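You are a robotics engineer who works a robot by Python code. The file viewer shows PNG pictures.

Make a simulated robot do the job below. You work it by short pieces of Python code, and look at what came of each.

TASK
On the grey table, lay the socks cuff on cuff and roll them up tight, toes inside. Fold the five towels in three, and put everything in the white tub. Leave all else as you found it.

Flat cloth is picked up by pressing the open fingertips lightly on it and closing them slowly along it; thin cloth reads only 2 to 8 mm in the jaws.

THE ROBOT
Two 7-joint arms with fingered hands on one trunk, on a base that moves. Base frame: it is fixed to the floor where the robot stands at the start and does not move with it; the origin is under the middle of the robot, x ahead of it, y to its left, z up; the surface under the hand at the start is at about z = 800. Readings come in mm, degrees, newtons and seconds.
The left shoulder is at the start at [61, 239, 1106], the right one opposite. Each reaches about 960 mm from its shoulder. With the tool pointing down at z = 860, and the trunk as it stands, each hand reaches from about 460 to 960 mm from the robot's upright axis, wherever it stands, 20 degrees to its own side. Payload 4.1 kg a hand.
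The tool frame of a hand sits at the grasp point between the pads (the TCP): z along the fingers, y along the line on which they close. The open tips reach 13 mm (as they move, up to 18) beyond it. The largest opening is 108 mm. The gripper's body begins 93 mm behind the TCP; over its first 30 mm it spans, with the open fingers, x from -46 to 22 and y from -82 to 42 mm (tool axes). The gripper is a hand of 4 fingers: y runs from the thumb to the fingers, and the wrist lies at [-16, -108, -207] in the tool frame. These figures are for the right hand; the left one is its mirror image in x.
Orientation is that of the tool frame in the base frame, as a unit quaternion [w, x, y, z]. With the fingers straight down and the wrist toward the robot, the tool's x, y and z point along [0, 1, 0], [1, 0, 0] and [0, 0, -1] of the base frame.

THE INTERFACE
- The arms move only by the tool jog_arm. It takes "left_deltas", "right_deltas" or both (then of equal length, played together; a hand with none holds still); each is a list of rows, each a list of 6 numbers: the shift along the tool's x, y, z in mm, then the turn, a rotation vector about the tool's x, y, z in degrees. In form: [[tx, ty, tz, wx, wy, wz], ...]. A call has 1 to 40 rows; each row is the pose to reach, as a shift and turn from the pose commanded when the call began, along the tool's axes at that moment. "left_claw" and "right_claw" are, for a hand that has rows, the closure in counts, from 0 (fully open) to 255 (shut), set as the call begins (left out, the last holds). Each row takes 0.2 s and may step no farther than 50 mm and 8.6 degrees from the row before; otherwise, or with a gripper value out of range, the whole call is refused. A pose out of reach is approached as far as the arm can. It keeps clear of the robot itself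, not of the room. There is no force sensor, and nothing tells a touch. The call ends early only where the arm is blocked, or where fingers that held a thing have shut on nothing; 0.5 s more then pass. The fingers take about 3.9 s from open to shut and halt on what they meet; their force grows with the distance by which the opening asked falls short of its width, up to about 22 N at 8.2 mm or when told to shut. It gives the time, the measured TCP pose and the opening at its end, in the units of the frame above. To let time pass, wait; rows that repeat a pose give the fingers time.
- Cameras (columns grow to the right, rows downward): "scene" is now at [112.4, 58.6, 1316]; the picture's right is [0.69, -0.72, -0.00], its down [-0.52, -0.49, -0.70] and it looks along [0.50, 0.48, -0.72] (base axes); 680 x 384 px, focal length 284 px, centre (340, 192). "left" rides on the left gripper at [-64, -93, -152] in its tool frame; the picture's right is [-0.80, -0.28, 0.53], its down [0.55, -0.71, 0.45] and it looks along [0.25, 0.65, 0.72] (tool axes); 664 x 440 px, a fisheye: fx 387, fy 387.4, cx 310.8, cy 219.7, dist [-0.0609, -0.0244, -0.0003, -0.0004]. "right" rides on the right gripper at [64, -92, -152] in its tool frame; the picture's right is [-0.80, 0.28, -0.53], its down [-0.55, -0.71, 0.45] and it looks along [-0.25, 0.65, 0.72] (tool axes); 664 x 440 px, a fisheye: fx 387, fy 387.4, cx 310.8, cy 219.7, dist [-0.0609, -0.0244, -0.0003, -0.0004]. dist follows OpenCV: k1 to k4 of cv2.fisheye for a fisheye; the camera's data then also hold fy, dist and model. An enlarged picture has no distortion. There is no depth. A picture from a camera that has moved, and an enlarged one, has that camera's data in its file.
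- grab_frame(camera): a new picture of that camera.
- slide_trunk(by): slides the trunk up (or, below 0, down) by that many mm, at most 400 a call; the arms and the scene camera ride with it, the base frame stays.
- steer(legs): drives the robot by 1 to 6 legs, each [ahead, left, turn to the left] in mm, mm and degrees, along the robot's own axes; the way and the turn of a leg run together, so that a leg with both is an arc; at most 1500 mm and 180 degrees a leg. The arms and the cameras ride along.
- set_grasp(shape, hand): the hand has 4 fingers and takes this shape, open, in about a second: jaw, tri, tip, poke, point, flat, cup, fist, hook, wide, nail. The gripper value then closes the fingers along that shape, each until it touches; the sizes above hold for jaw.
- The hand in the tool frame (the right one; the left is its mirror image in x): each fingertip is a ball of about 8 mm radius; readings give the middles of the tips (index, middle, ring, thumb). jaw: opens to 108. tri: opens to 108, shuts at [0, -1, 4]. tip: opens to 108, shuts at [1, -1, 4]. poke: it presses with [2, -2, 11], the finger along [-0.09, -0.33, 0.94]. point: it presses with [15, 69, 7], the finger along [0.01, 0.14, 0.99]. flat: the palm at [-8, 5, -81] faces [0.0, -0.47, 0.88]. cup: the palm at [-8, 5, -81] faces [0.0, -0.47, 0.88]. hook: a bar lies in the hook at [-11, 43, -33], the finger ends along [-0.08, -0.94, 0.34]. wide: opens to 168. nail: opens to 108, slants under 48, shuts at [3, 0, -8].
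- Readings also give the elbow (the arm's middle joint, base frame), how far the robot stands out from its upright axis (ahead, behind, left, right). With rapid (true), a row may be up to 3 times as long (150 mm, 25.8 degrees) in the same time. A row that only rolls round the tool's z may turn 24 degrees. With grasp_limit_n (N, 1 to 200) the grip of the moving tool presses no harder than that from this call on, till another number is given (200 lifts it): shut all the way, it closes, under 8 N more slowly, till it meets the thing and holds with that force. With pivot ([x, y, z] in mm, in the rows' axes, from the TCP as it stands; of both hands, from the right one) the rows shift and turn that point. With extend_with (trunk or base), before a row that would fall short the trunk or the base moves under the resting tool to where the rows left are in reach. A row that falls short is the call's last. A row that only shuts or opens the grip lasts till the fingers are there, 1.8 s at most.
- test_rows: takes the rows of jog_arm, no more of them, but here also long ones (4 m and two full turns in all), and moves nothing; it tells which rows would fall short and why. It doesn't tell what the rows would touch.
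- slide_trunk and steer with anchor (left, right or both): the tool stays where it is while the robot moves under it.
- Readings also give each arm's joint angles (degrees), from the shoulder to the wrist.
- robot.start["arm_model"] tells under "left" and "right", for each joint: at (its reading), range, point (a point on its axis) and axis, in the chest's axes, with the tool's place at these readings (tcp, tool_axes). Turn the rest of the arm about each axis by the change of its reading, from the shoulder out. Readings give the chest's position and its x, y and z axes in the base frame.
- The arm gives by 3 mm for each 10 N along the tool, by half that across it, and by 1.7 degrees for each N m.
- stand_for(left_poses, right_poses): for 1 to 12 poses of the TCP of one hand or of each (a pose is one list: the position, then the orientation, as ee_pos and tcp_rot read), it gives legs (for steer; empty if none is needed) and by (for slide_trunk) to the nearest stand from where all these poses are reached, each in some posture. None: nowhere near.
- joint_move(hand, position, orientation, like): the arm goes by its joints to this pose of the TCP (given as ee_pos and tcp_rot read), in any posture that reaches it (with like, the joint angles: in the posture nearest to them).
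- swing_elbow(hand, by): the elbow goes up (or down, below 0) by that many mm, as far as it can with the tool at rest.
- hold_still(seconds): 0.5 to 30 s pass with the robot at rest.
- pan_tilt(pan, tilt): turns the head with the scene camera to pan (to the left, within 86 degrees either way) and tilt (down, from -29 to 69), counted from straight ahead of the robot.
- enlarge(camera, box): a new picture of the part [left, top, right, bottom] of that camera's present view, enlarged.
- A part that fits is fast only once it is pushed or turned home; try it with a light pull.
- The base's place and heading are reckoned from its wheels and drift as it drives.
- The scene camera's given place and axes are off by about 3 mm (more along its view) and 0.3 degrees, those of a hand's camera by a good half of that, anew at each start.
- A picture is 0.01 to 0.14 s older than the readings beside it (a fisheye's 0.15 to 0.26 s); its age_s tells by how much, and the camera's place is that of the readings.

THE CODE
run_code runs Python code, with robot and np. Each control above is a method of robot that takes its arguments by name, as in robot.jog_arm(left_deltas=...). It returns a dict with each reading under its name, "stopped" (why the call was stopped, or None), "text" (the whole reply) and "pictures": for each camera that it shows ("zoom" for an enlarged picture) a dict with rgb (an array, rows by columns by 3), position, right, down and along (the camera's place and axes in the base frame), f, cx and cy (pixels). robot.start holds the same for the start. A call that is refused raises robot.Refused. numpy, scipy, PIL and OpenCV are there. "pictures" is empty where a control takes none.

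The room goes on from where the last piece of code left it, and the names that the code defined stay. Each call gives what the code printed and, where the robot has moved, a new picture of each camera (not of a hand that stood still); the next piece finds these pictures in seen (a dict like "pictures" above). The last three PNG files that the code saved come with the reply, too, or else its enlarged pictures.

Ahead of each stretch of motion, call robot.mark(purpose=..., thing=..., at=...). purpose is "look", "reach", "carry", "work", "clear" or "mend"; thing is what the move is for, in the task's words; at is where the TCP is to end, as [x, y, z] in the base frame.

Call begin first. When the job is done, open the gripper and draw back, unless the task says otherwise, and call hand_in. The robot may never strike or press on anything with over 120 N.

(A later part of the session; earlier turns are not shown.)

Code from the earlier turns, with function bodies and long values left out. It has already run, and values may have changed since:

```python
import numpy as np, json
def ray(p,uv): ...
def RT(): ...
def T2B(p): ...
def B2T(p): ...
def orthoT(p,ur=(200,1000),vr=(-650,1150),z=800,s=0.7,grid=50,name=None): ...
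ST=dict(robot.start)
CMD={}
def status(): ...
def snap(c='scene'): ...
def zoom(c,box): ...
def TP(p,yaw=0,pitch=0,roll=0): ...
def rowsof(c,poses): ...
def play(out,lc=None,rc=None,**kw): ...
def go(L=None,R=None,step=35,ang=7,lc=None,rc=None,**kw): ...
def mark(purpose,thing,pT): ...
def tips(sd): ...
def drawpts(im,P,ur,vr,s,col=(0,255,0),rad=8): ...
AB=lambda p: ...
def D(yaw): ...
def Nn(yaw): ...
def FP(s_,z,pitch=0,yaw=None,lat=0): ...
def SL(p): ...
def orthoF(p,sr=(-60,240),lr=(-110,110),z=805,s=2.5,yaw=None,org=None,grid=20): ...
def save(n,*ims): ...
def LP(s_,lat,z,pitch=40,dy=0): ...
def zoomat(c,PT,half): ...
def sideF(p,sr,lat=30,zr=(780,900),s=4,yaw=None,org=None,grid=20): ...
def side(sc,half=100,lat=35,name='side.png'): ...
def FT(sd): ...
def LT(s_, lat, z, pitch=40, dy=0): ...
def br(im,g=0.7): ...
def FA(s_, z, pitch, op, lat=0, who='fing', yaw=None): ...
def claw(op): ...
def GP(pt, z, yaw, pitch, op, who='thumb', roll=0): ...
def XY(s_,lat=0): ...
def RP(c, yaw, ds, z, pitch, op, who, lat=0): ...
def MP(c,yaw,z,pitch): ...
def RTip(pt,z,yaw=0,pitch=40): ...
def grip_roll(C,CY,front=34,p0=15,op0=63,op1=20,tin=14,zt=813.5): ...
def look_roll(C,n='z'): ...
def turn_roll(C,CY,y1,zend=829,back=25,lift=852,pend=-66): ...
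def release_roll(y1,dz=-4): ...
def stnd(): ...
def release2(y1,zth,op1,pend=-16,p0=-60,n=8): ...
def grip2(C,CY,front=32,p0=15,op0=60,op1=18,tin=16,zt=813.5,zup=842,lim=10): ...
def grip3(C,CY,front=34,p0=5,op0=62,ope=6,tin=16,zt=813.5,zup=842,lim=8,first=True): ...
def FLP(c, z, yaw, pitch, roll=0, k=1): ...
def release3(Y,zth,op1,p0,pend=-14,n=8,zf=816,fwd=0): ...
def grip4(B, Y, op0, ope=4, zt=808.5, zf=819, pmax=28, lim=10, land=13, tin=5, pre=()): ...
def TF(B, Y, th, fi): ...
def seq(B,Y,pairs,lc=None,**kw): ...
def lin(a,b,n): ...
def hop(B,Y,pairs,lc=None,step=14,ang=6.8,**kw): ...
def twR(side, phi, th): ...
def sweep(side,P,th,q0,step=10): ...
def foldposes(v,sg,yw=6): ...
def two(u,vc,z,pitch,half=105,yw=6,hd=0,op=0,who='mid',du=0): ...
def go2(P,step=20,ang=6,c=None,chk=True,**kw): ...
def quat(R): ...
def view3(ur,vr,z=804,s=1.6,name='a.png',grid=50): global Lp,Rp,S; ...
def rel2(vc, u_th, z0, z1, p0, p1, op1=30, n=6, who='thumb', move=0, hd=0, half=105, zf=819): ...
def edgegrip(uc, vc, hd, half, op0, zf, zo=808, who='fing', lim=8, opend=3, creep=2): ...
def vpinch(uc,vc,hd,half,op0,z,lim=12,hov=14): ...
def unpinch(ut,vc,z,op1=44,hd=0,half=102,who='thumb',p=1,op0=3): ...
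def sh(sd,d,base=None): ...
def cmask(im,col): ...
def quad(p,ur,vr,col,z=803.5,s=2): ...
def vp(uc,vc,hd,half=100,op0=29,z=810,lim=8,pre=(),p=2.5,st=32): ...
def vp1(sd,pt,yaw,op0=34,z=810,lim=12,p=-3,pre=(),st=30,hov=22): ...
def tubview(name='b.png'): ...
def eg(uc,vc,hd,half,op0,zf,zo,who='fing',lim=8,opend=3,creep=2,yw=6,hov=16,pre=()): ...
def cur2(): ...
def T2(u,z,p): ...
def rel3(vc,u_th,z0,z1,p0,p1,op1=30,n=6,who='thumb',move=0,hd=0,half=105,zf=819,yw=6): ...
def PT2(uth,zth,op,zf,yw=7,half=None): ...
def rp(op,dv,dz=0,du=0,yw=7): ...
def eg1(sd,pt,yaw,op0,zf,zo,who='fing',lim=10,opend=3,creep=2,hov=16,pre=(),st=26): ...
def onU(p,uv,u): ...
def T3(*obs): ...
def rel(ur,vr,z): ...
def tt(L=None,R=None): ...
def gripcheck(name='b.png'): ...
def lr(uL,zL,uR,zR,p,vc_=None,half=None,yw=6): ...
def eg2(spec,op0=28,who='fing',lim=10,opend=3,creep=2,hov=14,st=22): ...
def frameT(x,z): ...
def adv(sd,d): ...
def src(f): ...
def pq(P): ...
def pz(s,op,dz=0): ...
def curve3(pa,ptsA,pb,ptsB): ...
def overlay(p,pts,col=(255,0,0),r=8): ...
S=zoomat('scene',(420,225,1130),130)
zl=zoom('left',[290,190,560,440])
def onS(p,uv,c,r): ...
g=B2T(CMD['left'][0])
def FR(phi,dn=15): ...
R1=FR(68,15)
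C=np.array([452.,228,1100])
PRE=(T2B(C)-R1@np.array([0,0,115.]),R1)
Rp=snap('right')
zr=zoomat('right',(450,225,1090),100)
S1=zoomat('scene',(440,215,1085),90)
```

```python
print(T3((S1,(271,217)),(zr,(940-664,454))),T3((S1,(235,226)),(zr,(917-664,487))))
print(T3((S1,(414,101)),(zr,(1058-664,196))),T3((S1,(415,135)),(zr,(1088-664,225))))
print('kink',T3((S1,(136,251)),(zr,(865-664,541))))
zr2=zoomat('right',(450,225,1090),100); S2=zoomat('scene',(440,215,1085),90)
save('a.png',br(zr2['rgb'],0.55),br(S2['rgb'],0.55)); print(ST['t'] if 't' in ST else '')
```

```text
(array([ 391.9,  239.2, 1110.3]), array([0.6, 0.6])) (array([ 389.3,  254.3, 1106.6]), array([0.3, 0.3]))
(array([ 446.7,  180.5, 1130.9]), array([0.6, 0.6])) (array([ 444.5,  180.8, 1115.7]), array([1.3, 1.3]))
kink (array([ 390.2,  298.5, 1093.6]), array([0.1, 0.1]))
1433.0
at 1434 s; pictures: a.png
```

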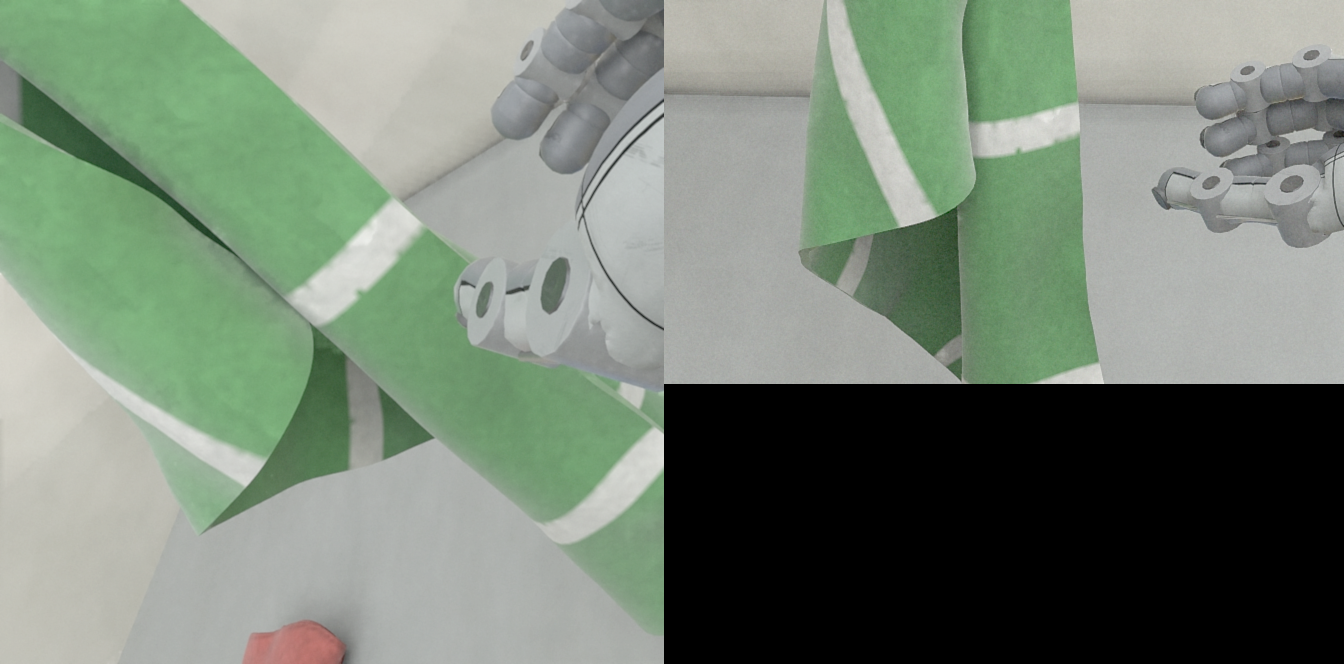

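```python
eR=[(x-664,y) for x,y in [(917,487),(940,454),(958,425),(972,390),(980,355),(980,330),(978,321)]]
curve3(S1,[(255,222),(280,213),(292,207),(302,198),(309,187),(311,176)],zr,eR)
# tube: middle stripe's upper border, and the flap's right border higher up
eT=[(x-664,y) for x,y in [(953,292),(975,275),(1000,255),(1030,225),(1058,196)]]
curve3(S1,[(310,124),(335,122),(360,117),(390,109),(412,102)],zr,eT)
eU=[(x-664,y) for x,y in [(666,108),(720,138),(780,168),(820,188),(860,220),(905,257),(950,295),(978,321)]]
curve3(S1,[(300,10),(298,50),(300,90),(305,130),(309,160)],zr,eU)
```

```text
(255, 222) [([388.0, 245.0, 1110.0], [260.0, 477.0]), ([396.0, 247.0, 1105.0], [276.0, 454.0])]
(280, 213) [([389.0, 235.0, 1114.0], [274.0, 457.0]), ([390.0, 235.0, 1113.0], [276.0, 454.0])]
(292, 207) [([391.0, 230.0, 1115.0], [284.0, 441.0]), ([397.0, 231.0, 1112.0], [294.0, 425.0])]
(302, 198) [([397.0, 226.0, 1115.0], [298.0, 416.0])]
(309, 187) [([404.0, 224.0, 1116.0], [308.0, 390.0])]
(311, 176) [([411.0, 224.0, 1116.0], [313.0, 368.0])]
(310, 124) []
(335, 122) [([420.0, 212.0, 1138.0], [289.0, 292.0])]
(360, 117) [([414.0, 201.0, 1143.0], [295.0, 287.0]), ([421.0, 202.0, 1139.0], [311.0, 275.0]), ([434.0, 203.0, 1132.0], [336.0, 255.0])]
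(390, 109) [([431.0, 190.0, 1136.0], [352.0, 239.0]), ([439.0, 190.0, 1132.0], [366.0, 225.0])]
(412, 102) [([438.0, 181.0, 1135.0], [380.0, 210.0])]
(300, 10) [([434.0, 223.0, 1180.0], [173.0, 201.0])]
(298, 50) [([435.0, 226.0, 1162.0], [217.0, 237.0])]
(300, 90) [([433.0, 227.0, 1144.0], [258.0, 271.0])]
(305, 130) [([430.0, 227.0, 1127.0], [298.0, 306.0])]
(309, 160) []
at 1434 s; pictures: none, as the robot has not moved
```

```python
a=np.radians(42); R2=frameT((0.33,-0.04,0.94),(np.cos(a)*0.975,np.sin(a)*0.975,-0.225))
A_=(T2B(np.array([350.,200,1148])),R2); B_=(T2B(np.array([370.,236,1142])),R2); F_=(T2B(np.array([408.,236,1139])),R2)
print(tt(R=[A_,B_,F_]))
go(R=[A_,B_],step=[16,12],ang=6,rc=claw(48)); status(); print(tips('right'))
zr=zoom('right',[120,160,400,440]); S1=zoomat('scene',(410,230,1130),90)
T_=tips('right'); pts=[t+np.array([38,0,-3]) for t in T_]
save('a.png',overlay(zr,pts),overlay(S1,pts)); zl=zoom('left',[290,150,580,440]); save('b.png',overlay(zl,pts))
```

```text
every row is in reach
t 1437.3 stand [-180.6  150.8   -0.5] chest z 1232.1 out [760.0, 290.0, 420.0, 310.0]
left [ 459.9  221.3 1294.9] yaw -120 pitch 0 open 0.0 cmd-err [-0.1  1.3 -0.1] q [  95.   39.  -42.   68.  124. -106.  -53.] elb [ 272.  480. 1347.]
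right [ 370.5  236.7 1141.9] yaw -97 pitch -47 open 46.6 cmd-err [ 0.5  0.7 -0.1] q [  43.    2.  -58.  124.  -29. -109.  147.] elb [162. -44. 958.]
[[ 394.6  215.5 1141.3]
 [ 389.8  214.9 1125.1]
 [ 381.1  214.5 1108.1]
 [ 352.7  262.8 1146.6]]
at 1438 s; pictures: scene, right, a.png, b.png
```

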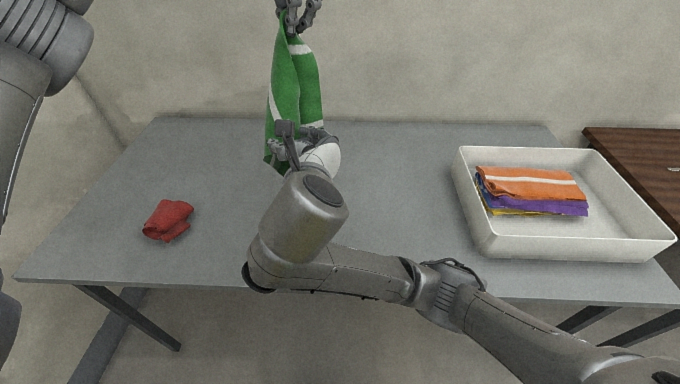

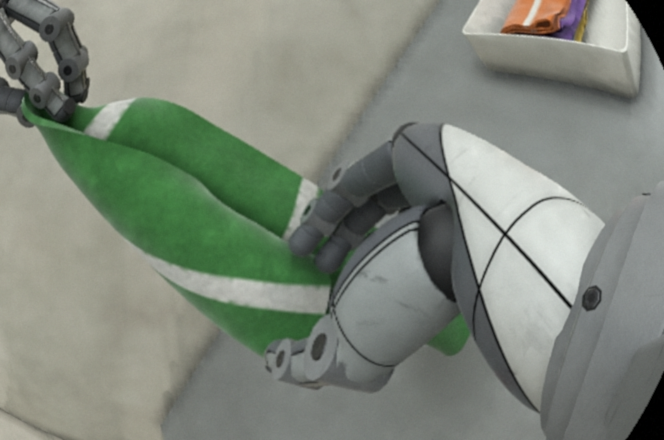

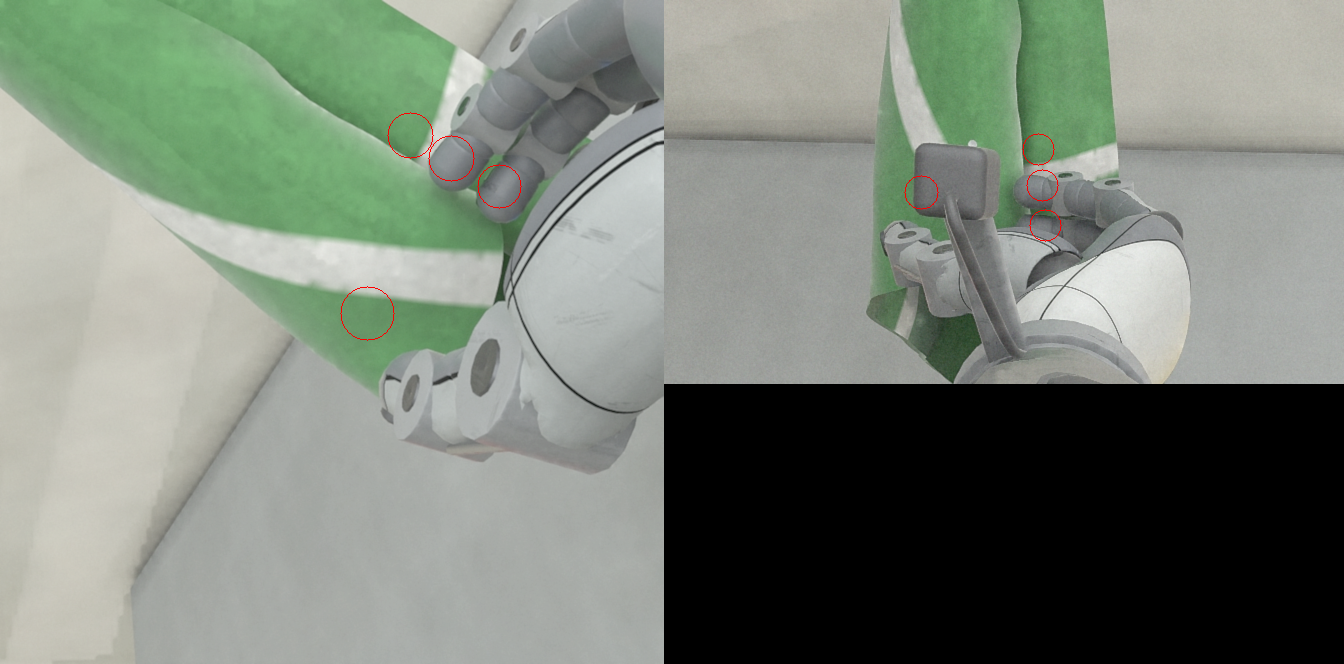

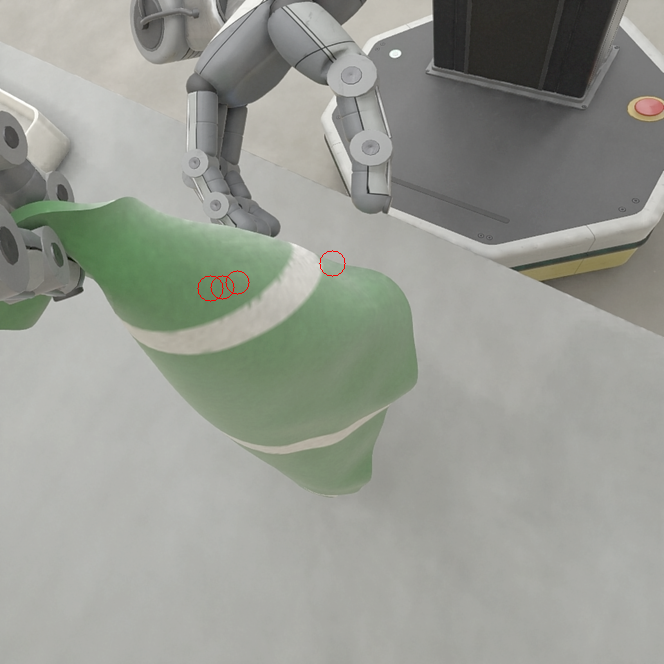

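```python
go(R=[(T2B(np.array([411.,237,1143])),R2)],step=7); print(tips('right'))
zr=zoom('right',[120,160,400,440]); save('b.png',br(zr['rgb'],0.55),br(zoomat('scene',(410,230,1130),90)['rgb'],0.55))
```

```text
[[ 435.6  216.2 1141.8]
 [ 430.7  215.6 1125.6]
 [ 422.   215.1 1108.6]
 [ 393.6  263.5 1147.1]]
at 1440 s; pictures: scene, right, b.png
```

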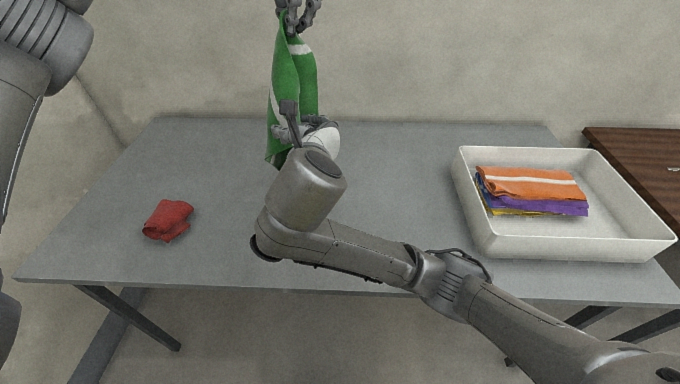

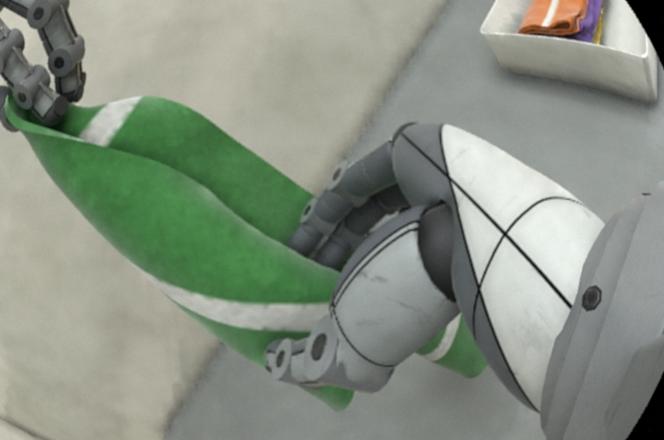

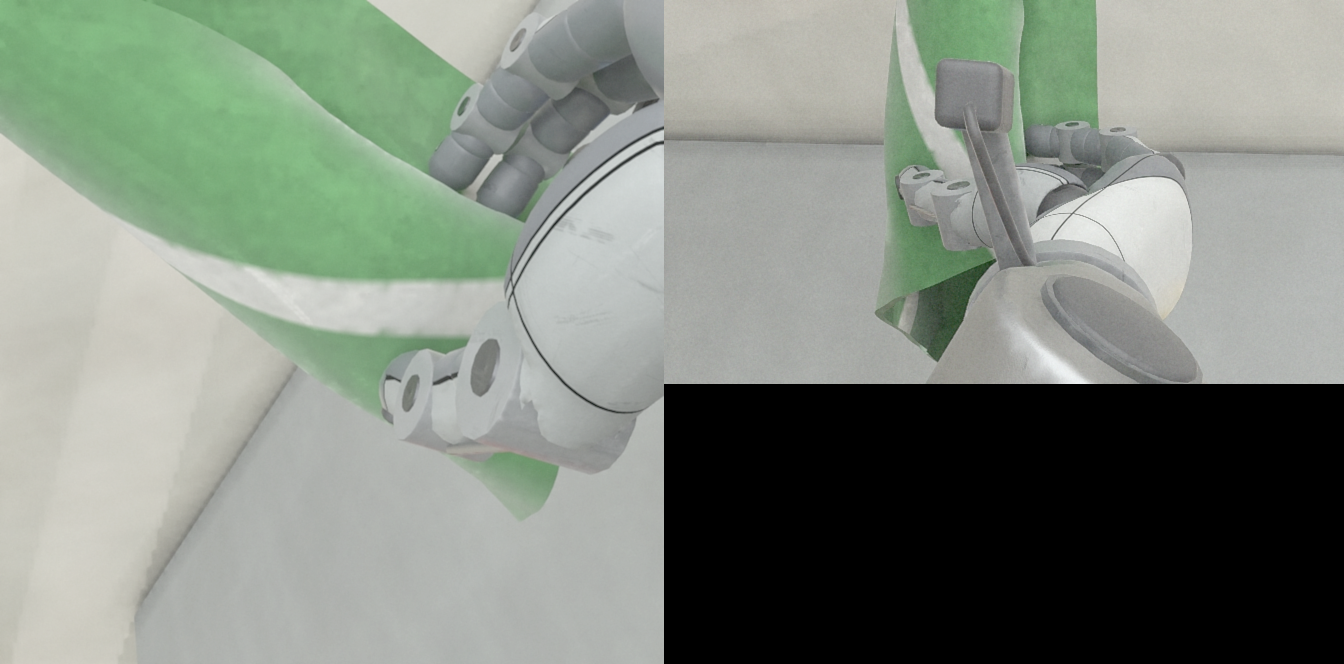

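```python
P0=CMD['right']; rows=[(P0[0]+P0[1]@np.array([0,0,7.*min(1,(i+1)/7)]),P0[1]) for i in range(11)]
ok=play({'right':rows},rc=255,grasp_limit_n=12); status()
t=np.array(ST['right_fingertips']); print(np.linalg.norm(t[0]-t[3]),np.linalg.norm(t[1]-t[3]))
zr=zoom('right',[160,190,400,430]); save('b.png',br(zr['rgb'],0.55),br(zoomat('scene',(410,230,1130),90)['rgb'],0.55))
```

```text
t 1445.9 stand [-180.6  150.8   -0.5] chest z 1231.8 out [760.0, 290.0, 420.0, 310.0]
left [ 459.9  221.4 1294.9] yaw -120 pitch 0 open 0.0 cmd-err [-0.1  1.4 -0.1] q [  95.   39.  -42.   68.  124. -106.  -53.] elb [ 272.  480. 1347.]
right [ 416.7  242.  1141.3] yaw -97 pitch -47 open 0.0 cmd-err [ 0.6  0.5 -0.1] q [  45.    3.  -55.  118.  -25. -103.  149.] elb [174. -52. 969.]
20.98046710633488 20.514628926695213
at 1447 s; pictures: scene, right, b.png
```

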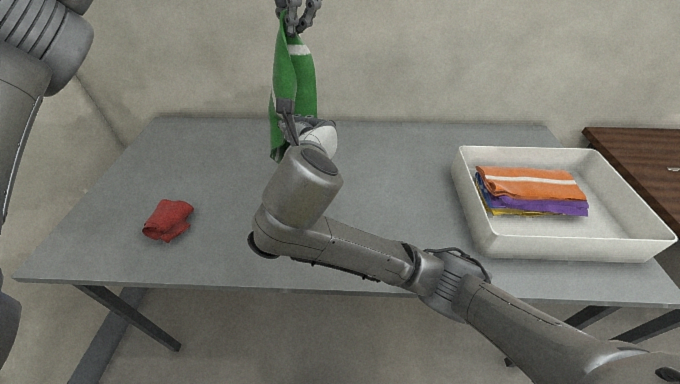

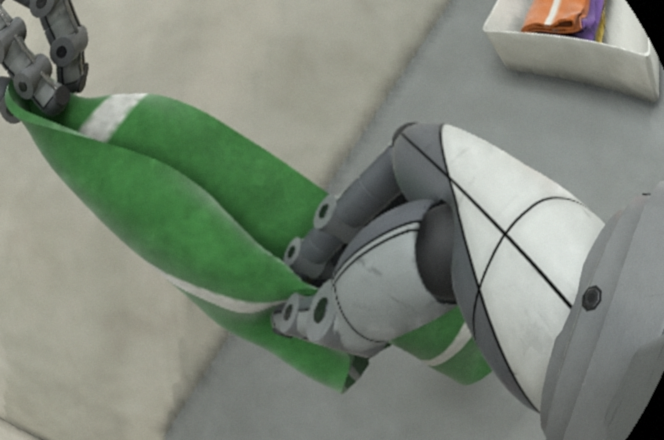

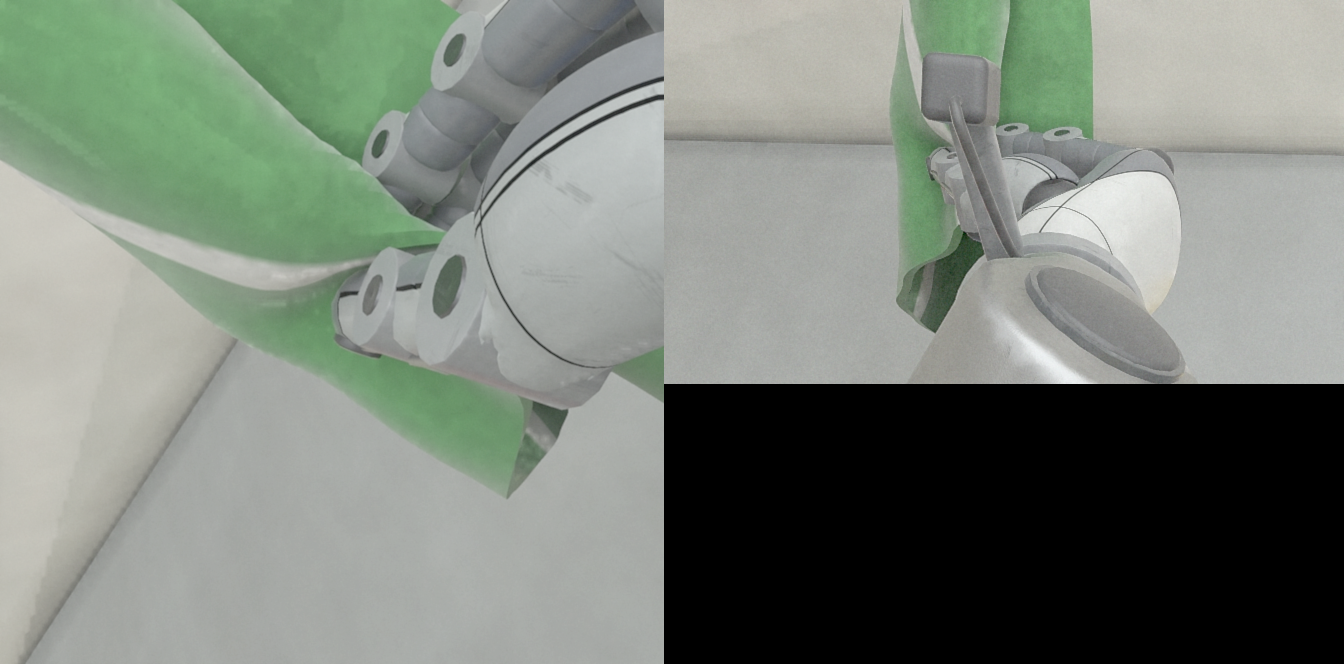

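```python
def RXY(x,y):
    x=np.array(x,float); x/=np.linalg.norm(x); y=np.array(y,float); y-=x*(x@y); y/=np.linalg.norm(y); return RT()@np.c_[x,y,np.cross(x,y)]
WL=[TP((478,252,1292),-78,0),TP((505,268,1285),-38,2),GP((520,256),1270,-6,5,0,'mid')]
WR=[(T2B(np.array([432.,180,1152])),RXY((0.26,0.42,0.87),(0.85,-0.5,0))),(T2B(np.array([490.,125,1190])),RXY((0.08,0.8,0.6),(1,-0.08,0))),GP((520,76),1232,6,5,0,'mid')]
print(tt(WL,WR))
mark('work','green towel',(520,165,1250))
ok=go(L=WL,R=WR,step=16,ang=6); status()
S=zoomat('scene',(520,165,1060),290); save('a.png',br(S['rgb'],0.7)); gripcheck('b.png')
```

```text
every row is in reach
t 1454.1 stand [-180.6  150.8   -0.5] chest z 1232.0 out [750.0, 290.0, 490.0, 440.0]
left [ 519.8  255.  1274.4] yaw -6 pitch 5 open 0.0 cmd-err [ 0.2 -1.   0.4] q [ 96.  55. -64. 106.  70. -84.  67.] elb [ 229.  568. 1365.]
right [ 520.1   76.2 1235.8] yaw 6 pitch 5 open 0.0 cmd-err [ 0.4  0.2 -0.2] q [ 82.  41. -47. 106.  55. -98.  64.] elb [ 268. -223. 1261.]
left thumb-index 15.1 thumb-middle 16.8
right thumb-index 18.2 thumb-middle 19.4
at 1455 s; pictures: scene, right, left, a.png, b.png
```

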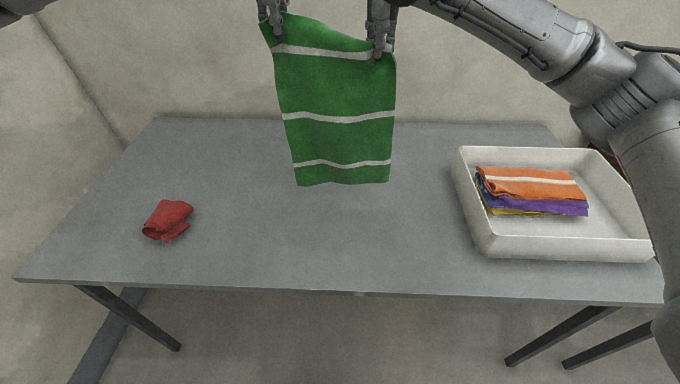

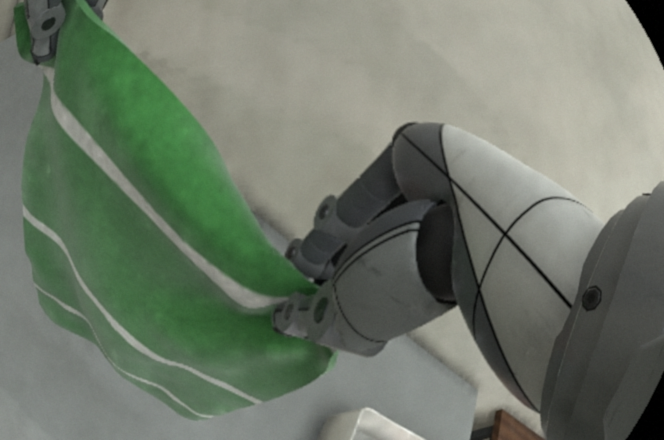

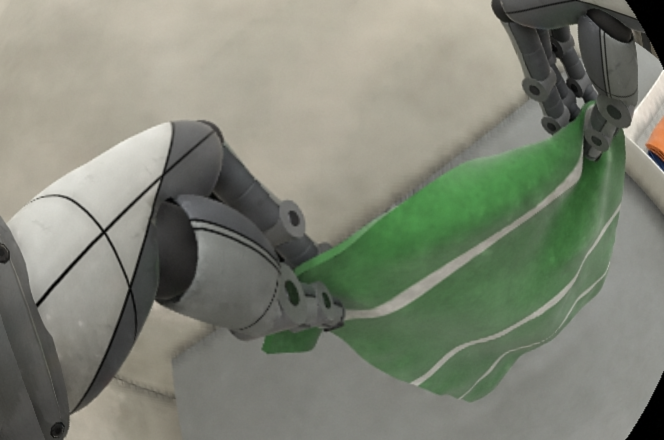

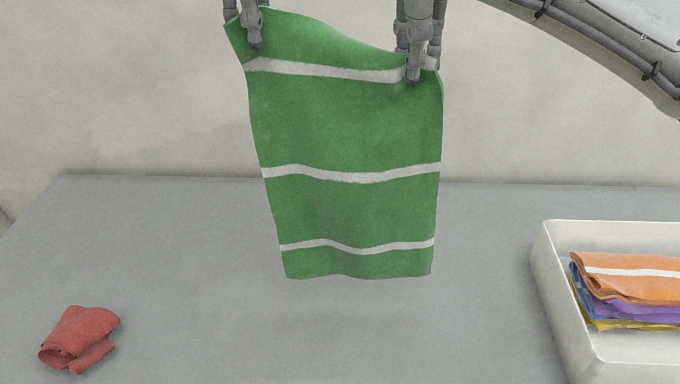

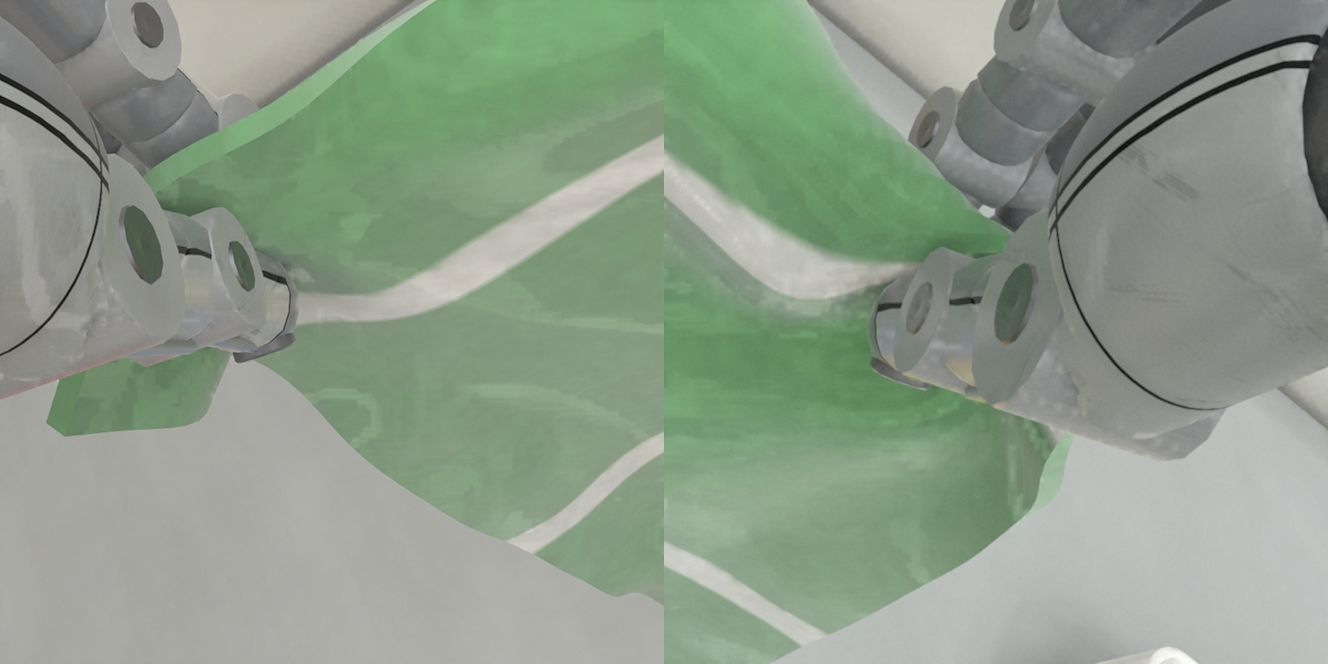

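```python
for uv in [(287,279),(350,275),(431,273),(280,247),(434,242),(262,173),(441,166),(245,67),(437,62)]: print(uv,onU(S,uv,520).round(0))
Lp=snap('left'); Rp=snap('right')
print(T3((S,(262,173)),(Lp,(414,383)),(Rp,(23,210))),T3((S,(441,166)),(Lp,(621,207)),(Rp,(259,402))))
print(T3((S,(280,247)),(Lp,(461,400)),(Rp,(33,284))),T3((S,(434,242)),(Lp,(609,258)),(Rp,(211,416))))
```

```text
(287, 279) [520. 263. 884.]
(350, 275) [520. 152. 893.]
(431, 273) [520.  12. 896.]
(280, 247) [520. 266. 958.]
(434, 242) [520.  15. 966.]
(262, 173) [ 520.  275. 1095.]
(441, 166) [ 520.   23. 1104.]
(245, 67) [ 520.  274. 1237.]
(437, 62) [ 520.   46. 1242.]
(array([ 513.9,  273.3, 1098.2]), array([0.5, 0.7, 0.8])) (array([ 505. ,   27.5, 1112.4]), array([1.4, 1.3, 2.1]))
(array([503.6, 262.6, 971.4]), array([0.2, 0.5, 0.6])) (array([512.3,  17.5, 972.9]), array([0.5, 2.6, 2.6]))
at 1457 s; pictures: none, as the robot has not moved
```

```python
vc=170; hf=95
Lw=[(686,1198,8),(664,1175,8),(590,1146,10),(503,1067,15),(412,958,22),(336,870,30),(308,832,34)]
Rw=[(686,1159,8),(664,1136,8),(592,1107,10),(512,1036,14),(435,943,18),(372,866,22),(348,828,24)]
P=[(GP((a[0],vc+hf),a[1],-6,a[2],0,'mid'),GP((b[0],vc-hf),b[1],6,b[2],0,'mid')) for a,b in zip(Lw,Rw)]
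mark('carry','green towel',(328,vc,830))
ok=go2(P,step=[24,12,18,22,22,20,12]); print(ok); status()
S=zoomat('scene',(500,vc,805),300); save('a.png',orthoT(S,(220,760),(vc-220,vc+220),z=805,s=1.4))
Lp=snap('left'); Rp=snap('right'); save('b.png',br(Lp['rgb']),br(Rp['rgb']))
```

```text
True
t 1465.7 stand [-180.6  150.8   -0.5] chest z 1231.1 out [560.0, 290.0, 560.0, 500.0]
left [306.4 264.1 835.2] yaw -6 pitch 34 open 0.0 cmd-err [ 0.6 -1.1 -0.1] q [ 36.  48. -97. 124. -41. -86. 108.] elb [ 106.  628. 1017.]
right [346.4  75.7 831.9] yaw 6 pitch 24 open 0.0 cmd-err [-0.   0.8  0.2] q [ 31.  38. -79. 120. -25. -80.  88.] elb [  93. -287.  966.]
at 1466 s; pictures: scene, right, left, a.png, b.png
```

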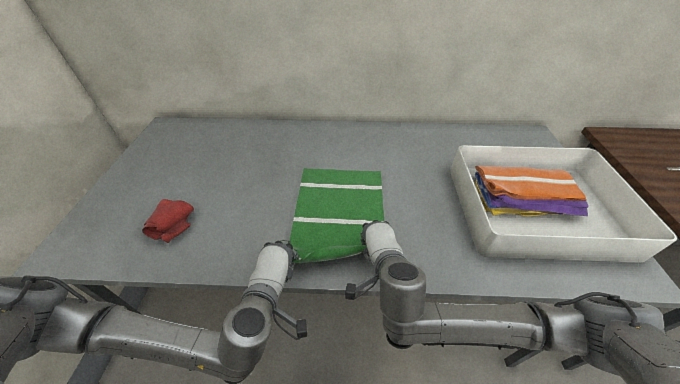

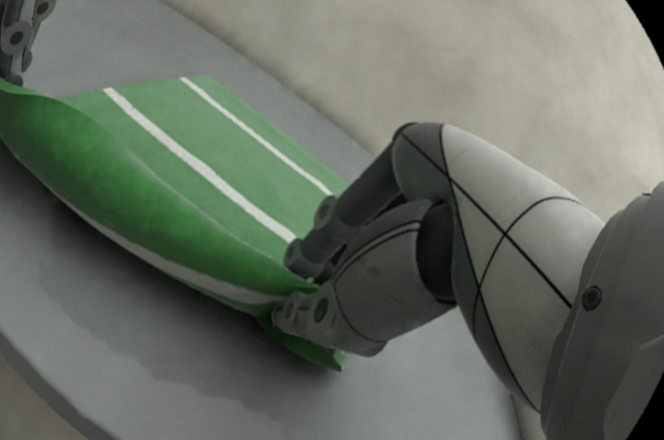

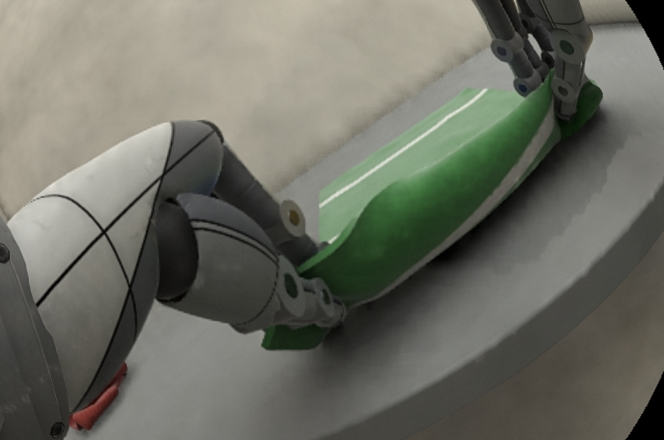

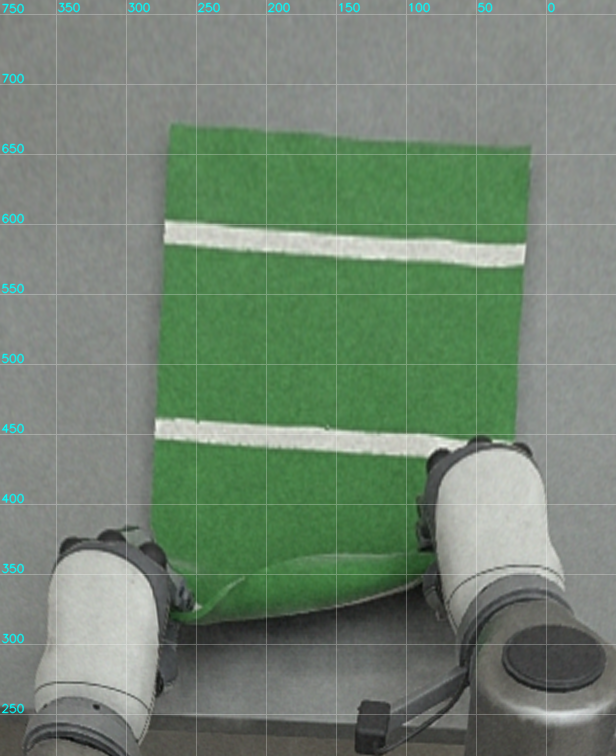

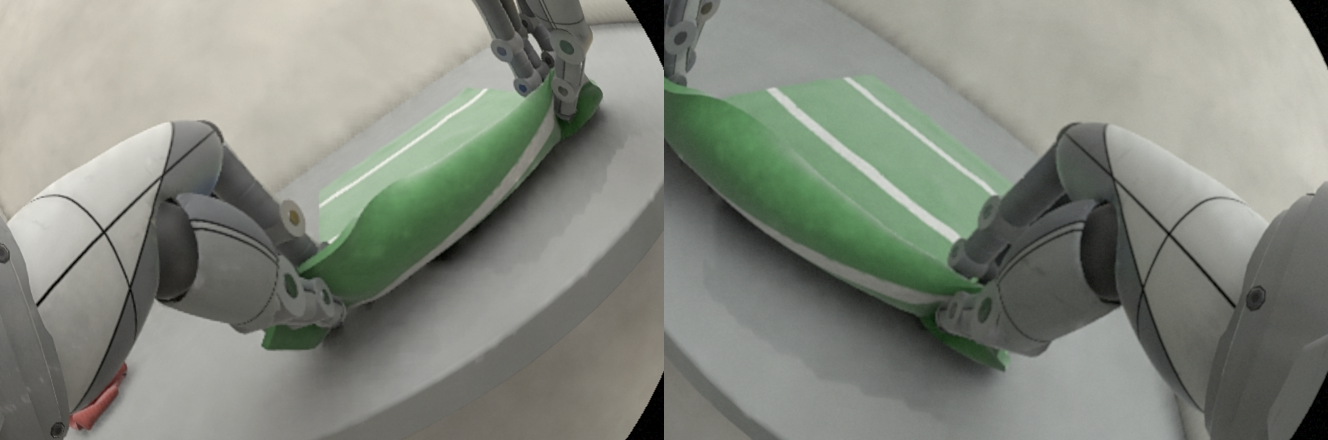

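```python
mark('clear','green towel',(380,60,915))
rows=[GP((346+1.2*i,vc-hf),828+1.5*i,6,24-1.5*i,0,'mid') for i in range(1,8)]
ok=play({'right':rows},rc=claw(42)); print(ok)
go(R=[GP((365,vc-hf-8),880,6,10,0,'mid'),GP((400,vc-hf-20),915,4,4,0,'mid')],step=[12,20]); status()
S=zoomat('scene',(350,150,805),200); save('a.png',br(S['rgb']))
Lp=snap('left'); Rp=snap('right'); save('b.png',br(Lp['rgb']),br(Rp['rgb']))
```

```text
True
t 1470.5 stand [-180.6  150.8   -0.5] chest z 1232.0 out [650.0, 290.0, 560.0, 500.0]
left [307.1 264.4 835.3] yaw -6 pitch 34 open 0.0 cmd-err [ 1.3 -0.8 -0. ] q [ 36.  48. -97. 123. -42. -85. 108.] elb [ 106.  628. 1018.]
right [400.9  55.7 918.9] yaw 4 pitch 4 open 41.7 cmd-err [ 1.1  0.7 -0.1] q [ 46.  41. -64. 126.  19. -90.  78.] elb [ 173. -285. 1046.]
at 1470 s; pictures: scene, right, a.png, b.png
```

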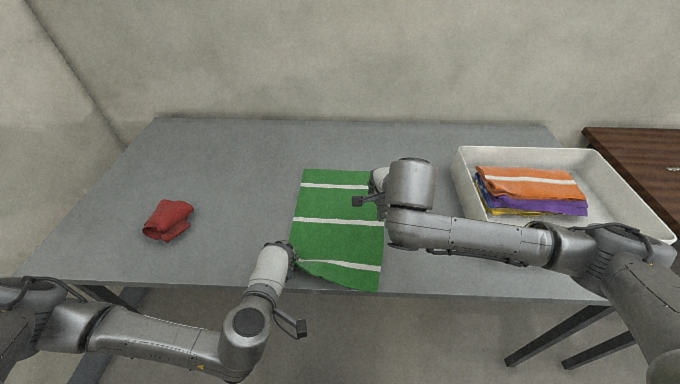

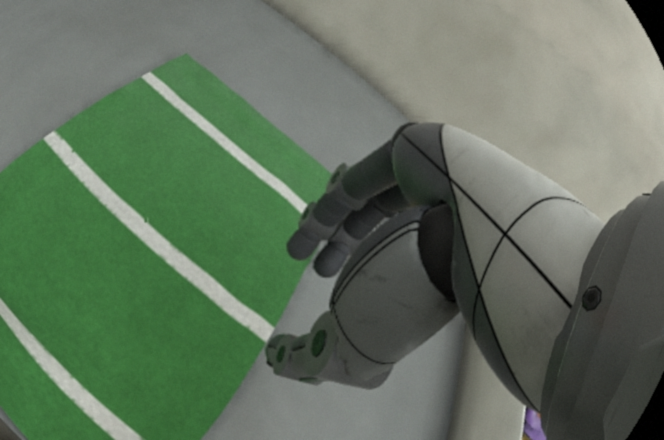

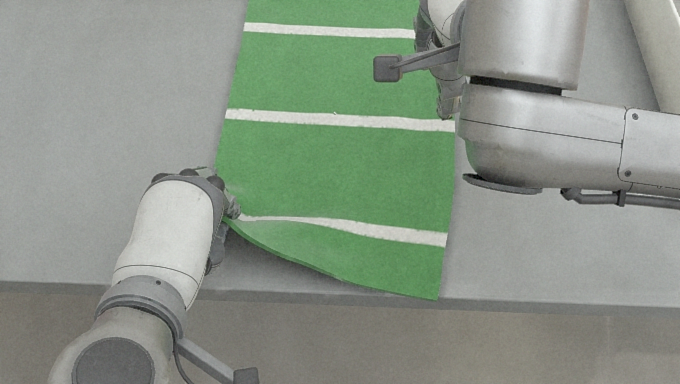

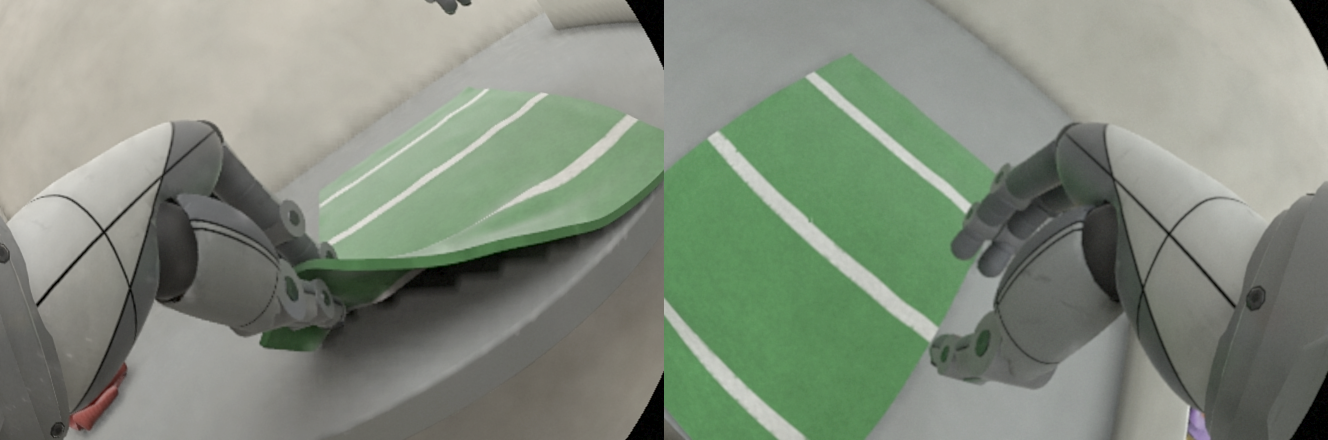

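```python
mark('clear','green towel',(400,255,915))
rows=[GP((308-6*i,vc+hf),833+3.2*i,-6,34-1.5*i,0,'mid') for i in range(1,8)]
ok=play({'left':rows},lc=claw(42)); print(ok, tips('left')[3])
W=[GP((272,vc+hf),895,-6,14,0,'mid'),GP((400,255),915,-9,4,0,'mid')]; print(tt(L=W)); go(L=W,step=[14,24]); status()
view3((230,710),(-10,310),z=805,s=1.35)
```

```text
True [239.2 269.3 844.5]
every row is in reach
t 1475.2 stand [-180.6  150.8   -0.5] chest z 1231.8 out [650.0, 290.0, 540.0, 500.0]
left [400.8 253.2 918.1] yaw -9 pitch 4 open 39.9 cmd-err [ 1.1 -1.8 -0.9] q [ 56.  52. -78. 128.  23. -78.  87.] elb [ 192.  618. 1128.]
right [400.7  55.8 918.9] yaw 4 pitch 4 open 41.7 cmd-err [ 1.   0.8 -0.1] q [ 46.  41. -64. 126.  19. -91.  78.] elb [ 173. -285. 1046.]
at 1475 s; pictures: scene, left, a.png
```

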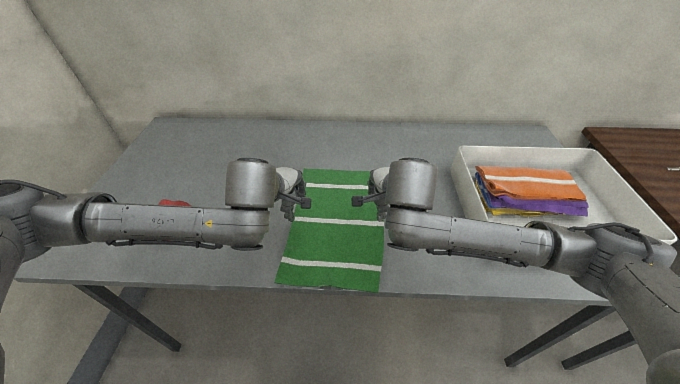

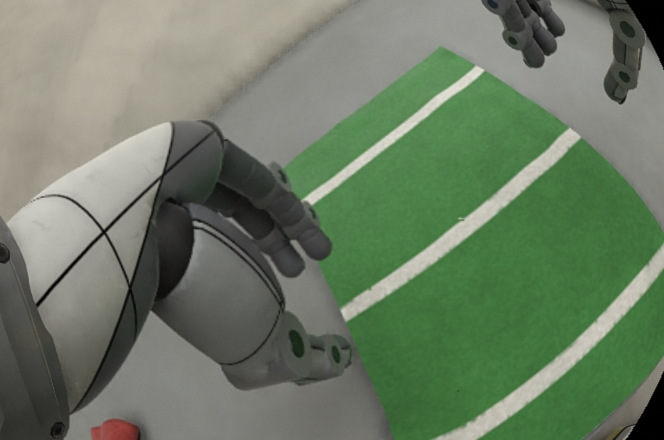

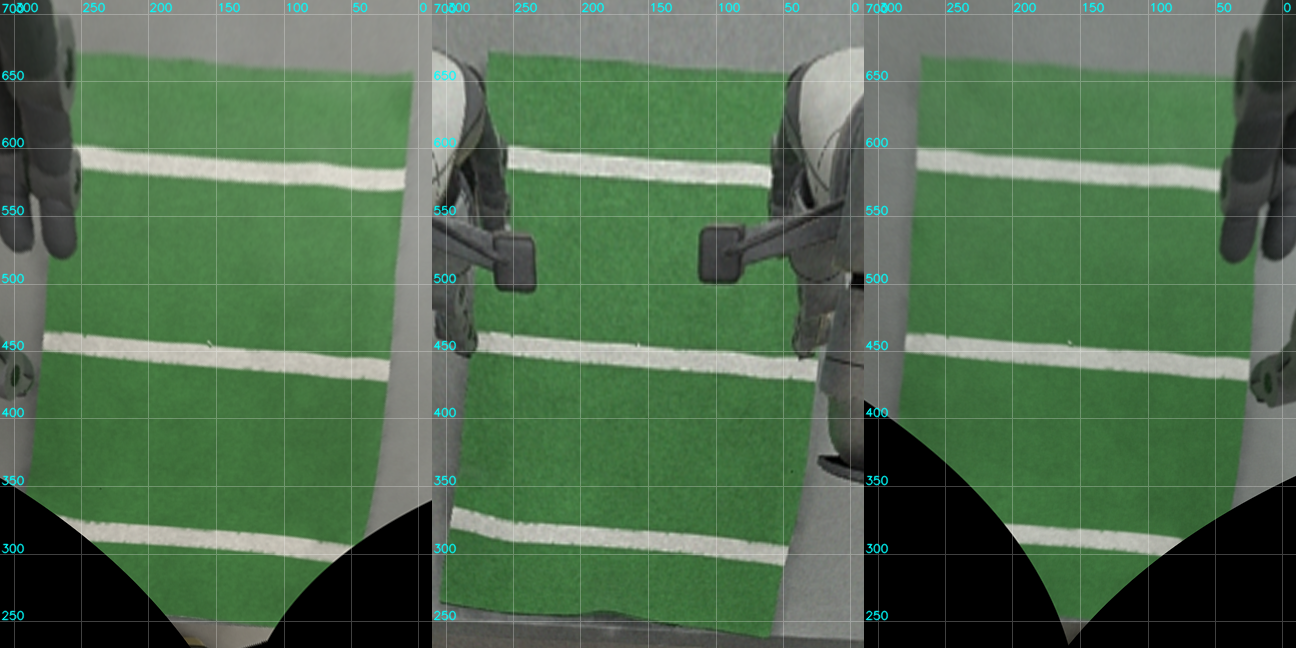

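```python
vc=145; hd=-3.8; hf=100
mark('reach','green towel',(524,vc,810))
ok=vp(524,vc,hd,half=hf,op0=42,z=809.3,lim=11,p=2,st=24); print(ok); status(); gripcheck('a.png')
```

```text
down 40.4 42.1 [812.6 813.1 811.4] [813.3 813.  812.1]
shut 0.0 0.0 [811.6 810.9 810.3] [812.4 812.1 811.9]
True
t 1482.3 stand [-180.6  150.8   -0.5] chest z 1231.2 out [760.0, 290.0, 480.0, 460.0]
left [530.8 242.7 816.4] yaw -10 pitch 2 open 0.0 cmd-err [ 0.3 -2.1  3.1] q [ 57.  39. -80.  93.  26. -57.  76.] elb [ 222.  549. 1091.]
right [517.8  46.7 816.5] yaw 2 pitch 2 open 0.0 cmd-err [0.6 1.5 3.2] q [ 48.  34. -66.  94.  20. -69.  72.] elb [ 189. -241. 1030.]
left thumb-index 18.4 thumb-middle 20.9
right thumb-index 19.0 thumb-middle 19.7
at 1482 s; pictures: scene, right, left, a.png
```

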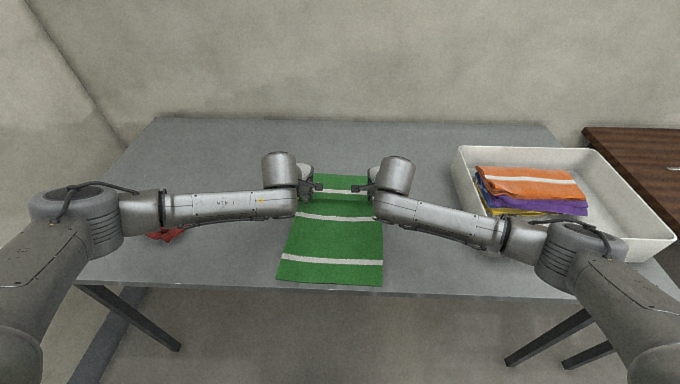

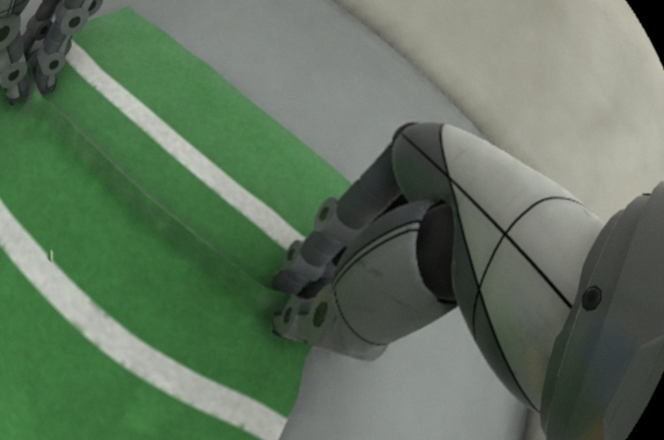

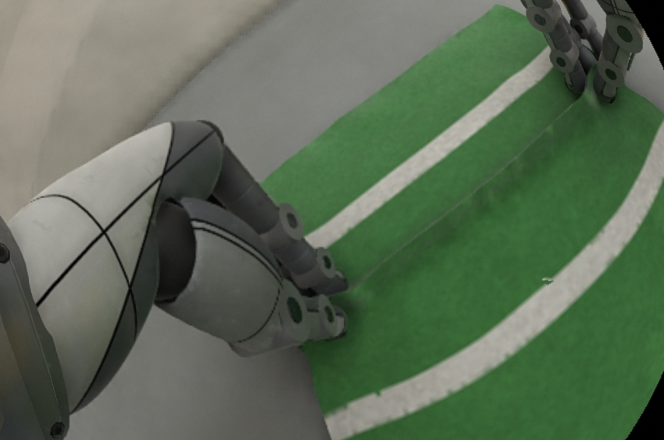

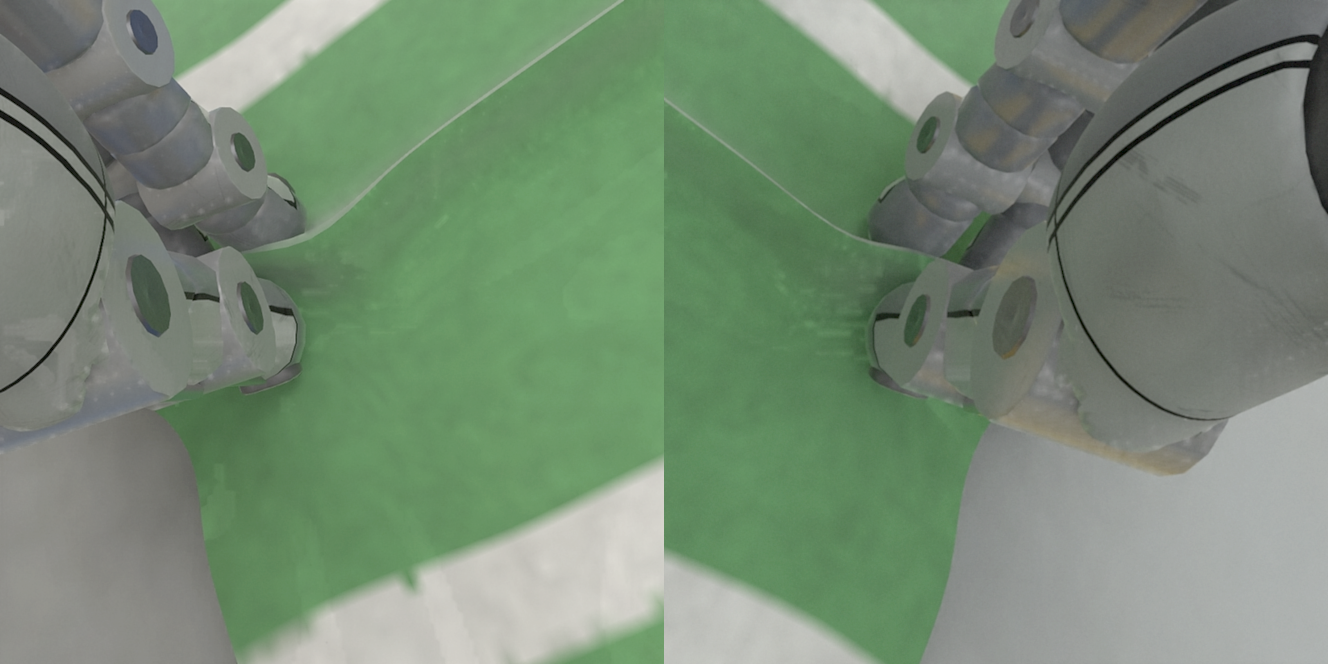

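```python
mark('work','green towel',(505,vc,1225))
hf=98.5
ok=go2([two(521,vc,850,2,half=hf,hd=hd),two(505,vc,1000,0,half=hf,hd=-3),two(505,vc+3,1225,-4,half=hf,hd=-1)],step=[9,20,22]); print(ok); status(); gripcheck('b.png')
S=zoomat('scene',(520,-400,860),330); save('a.png',orthoT(S,(300,720),(-700,-160),z=872,s=1.5),orthoT(S,(300,720),(-700,-160),z=900,s=1.5))
```

```text
True
t 1487.6 stand [-180.6  150.8   -0.5] chest z 1231.1 out [740.0, 290.0, 480.0, 460.0]
left [ 506.3  245.6 1228.8] yaw -7 pitch -4 open 0.0 cmd-err [-0.7 -0.9 -0.2] q [ 92.  52. -61. 104.  75. -88.  65.] elb [ 244.  555. 1337.]
right [ 503.4   50.6 1229.1] yaw 5 pitch -4 open 0.0 cmd-err [-0.1  1.1  0.1] q [  84.   44.  -48.  104.   66. -100.   64.] elb [ 261. -238. 1279.]
left thumb-index 18.4 thumb-middle 20.9
right thumb-index 19.0 thumb-middle 19.7
at 1489 s; pictures: scene, right, left, b.png, a.png
```

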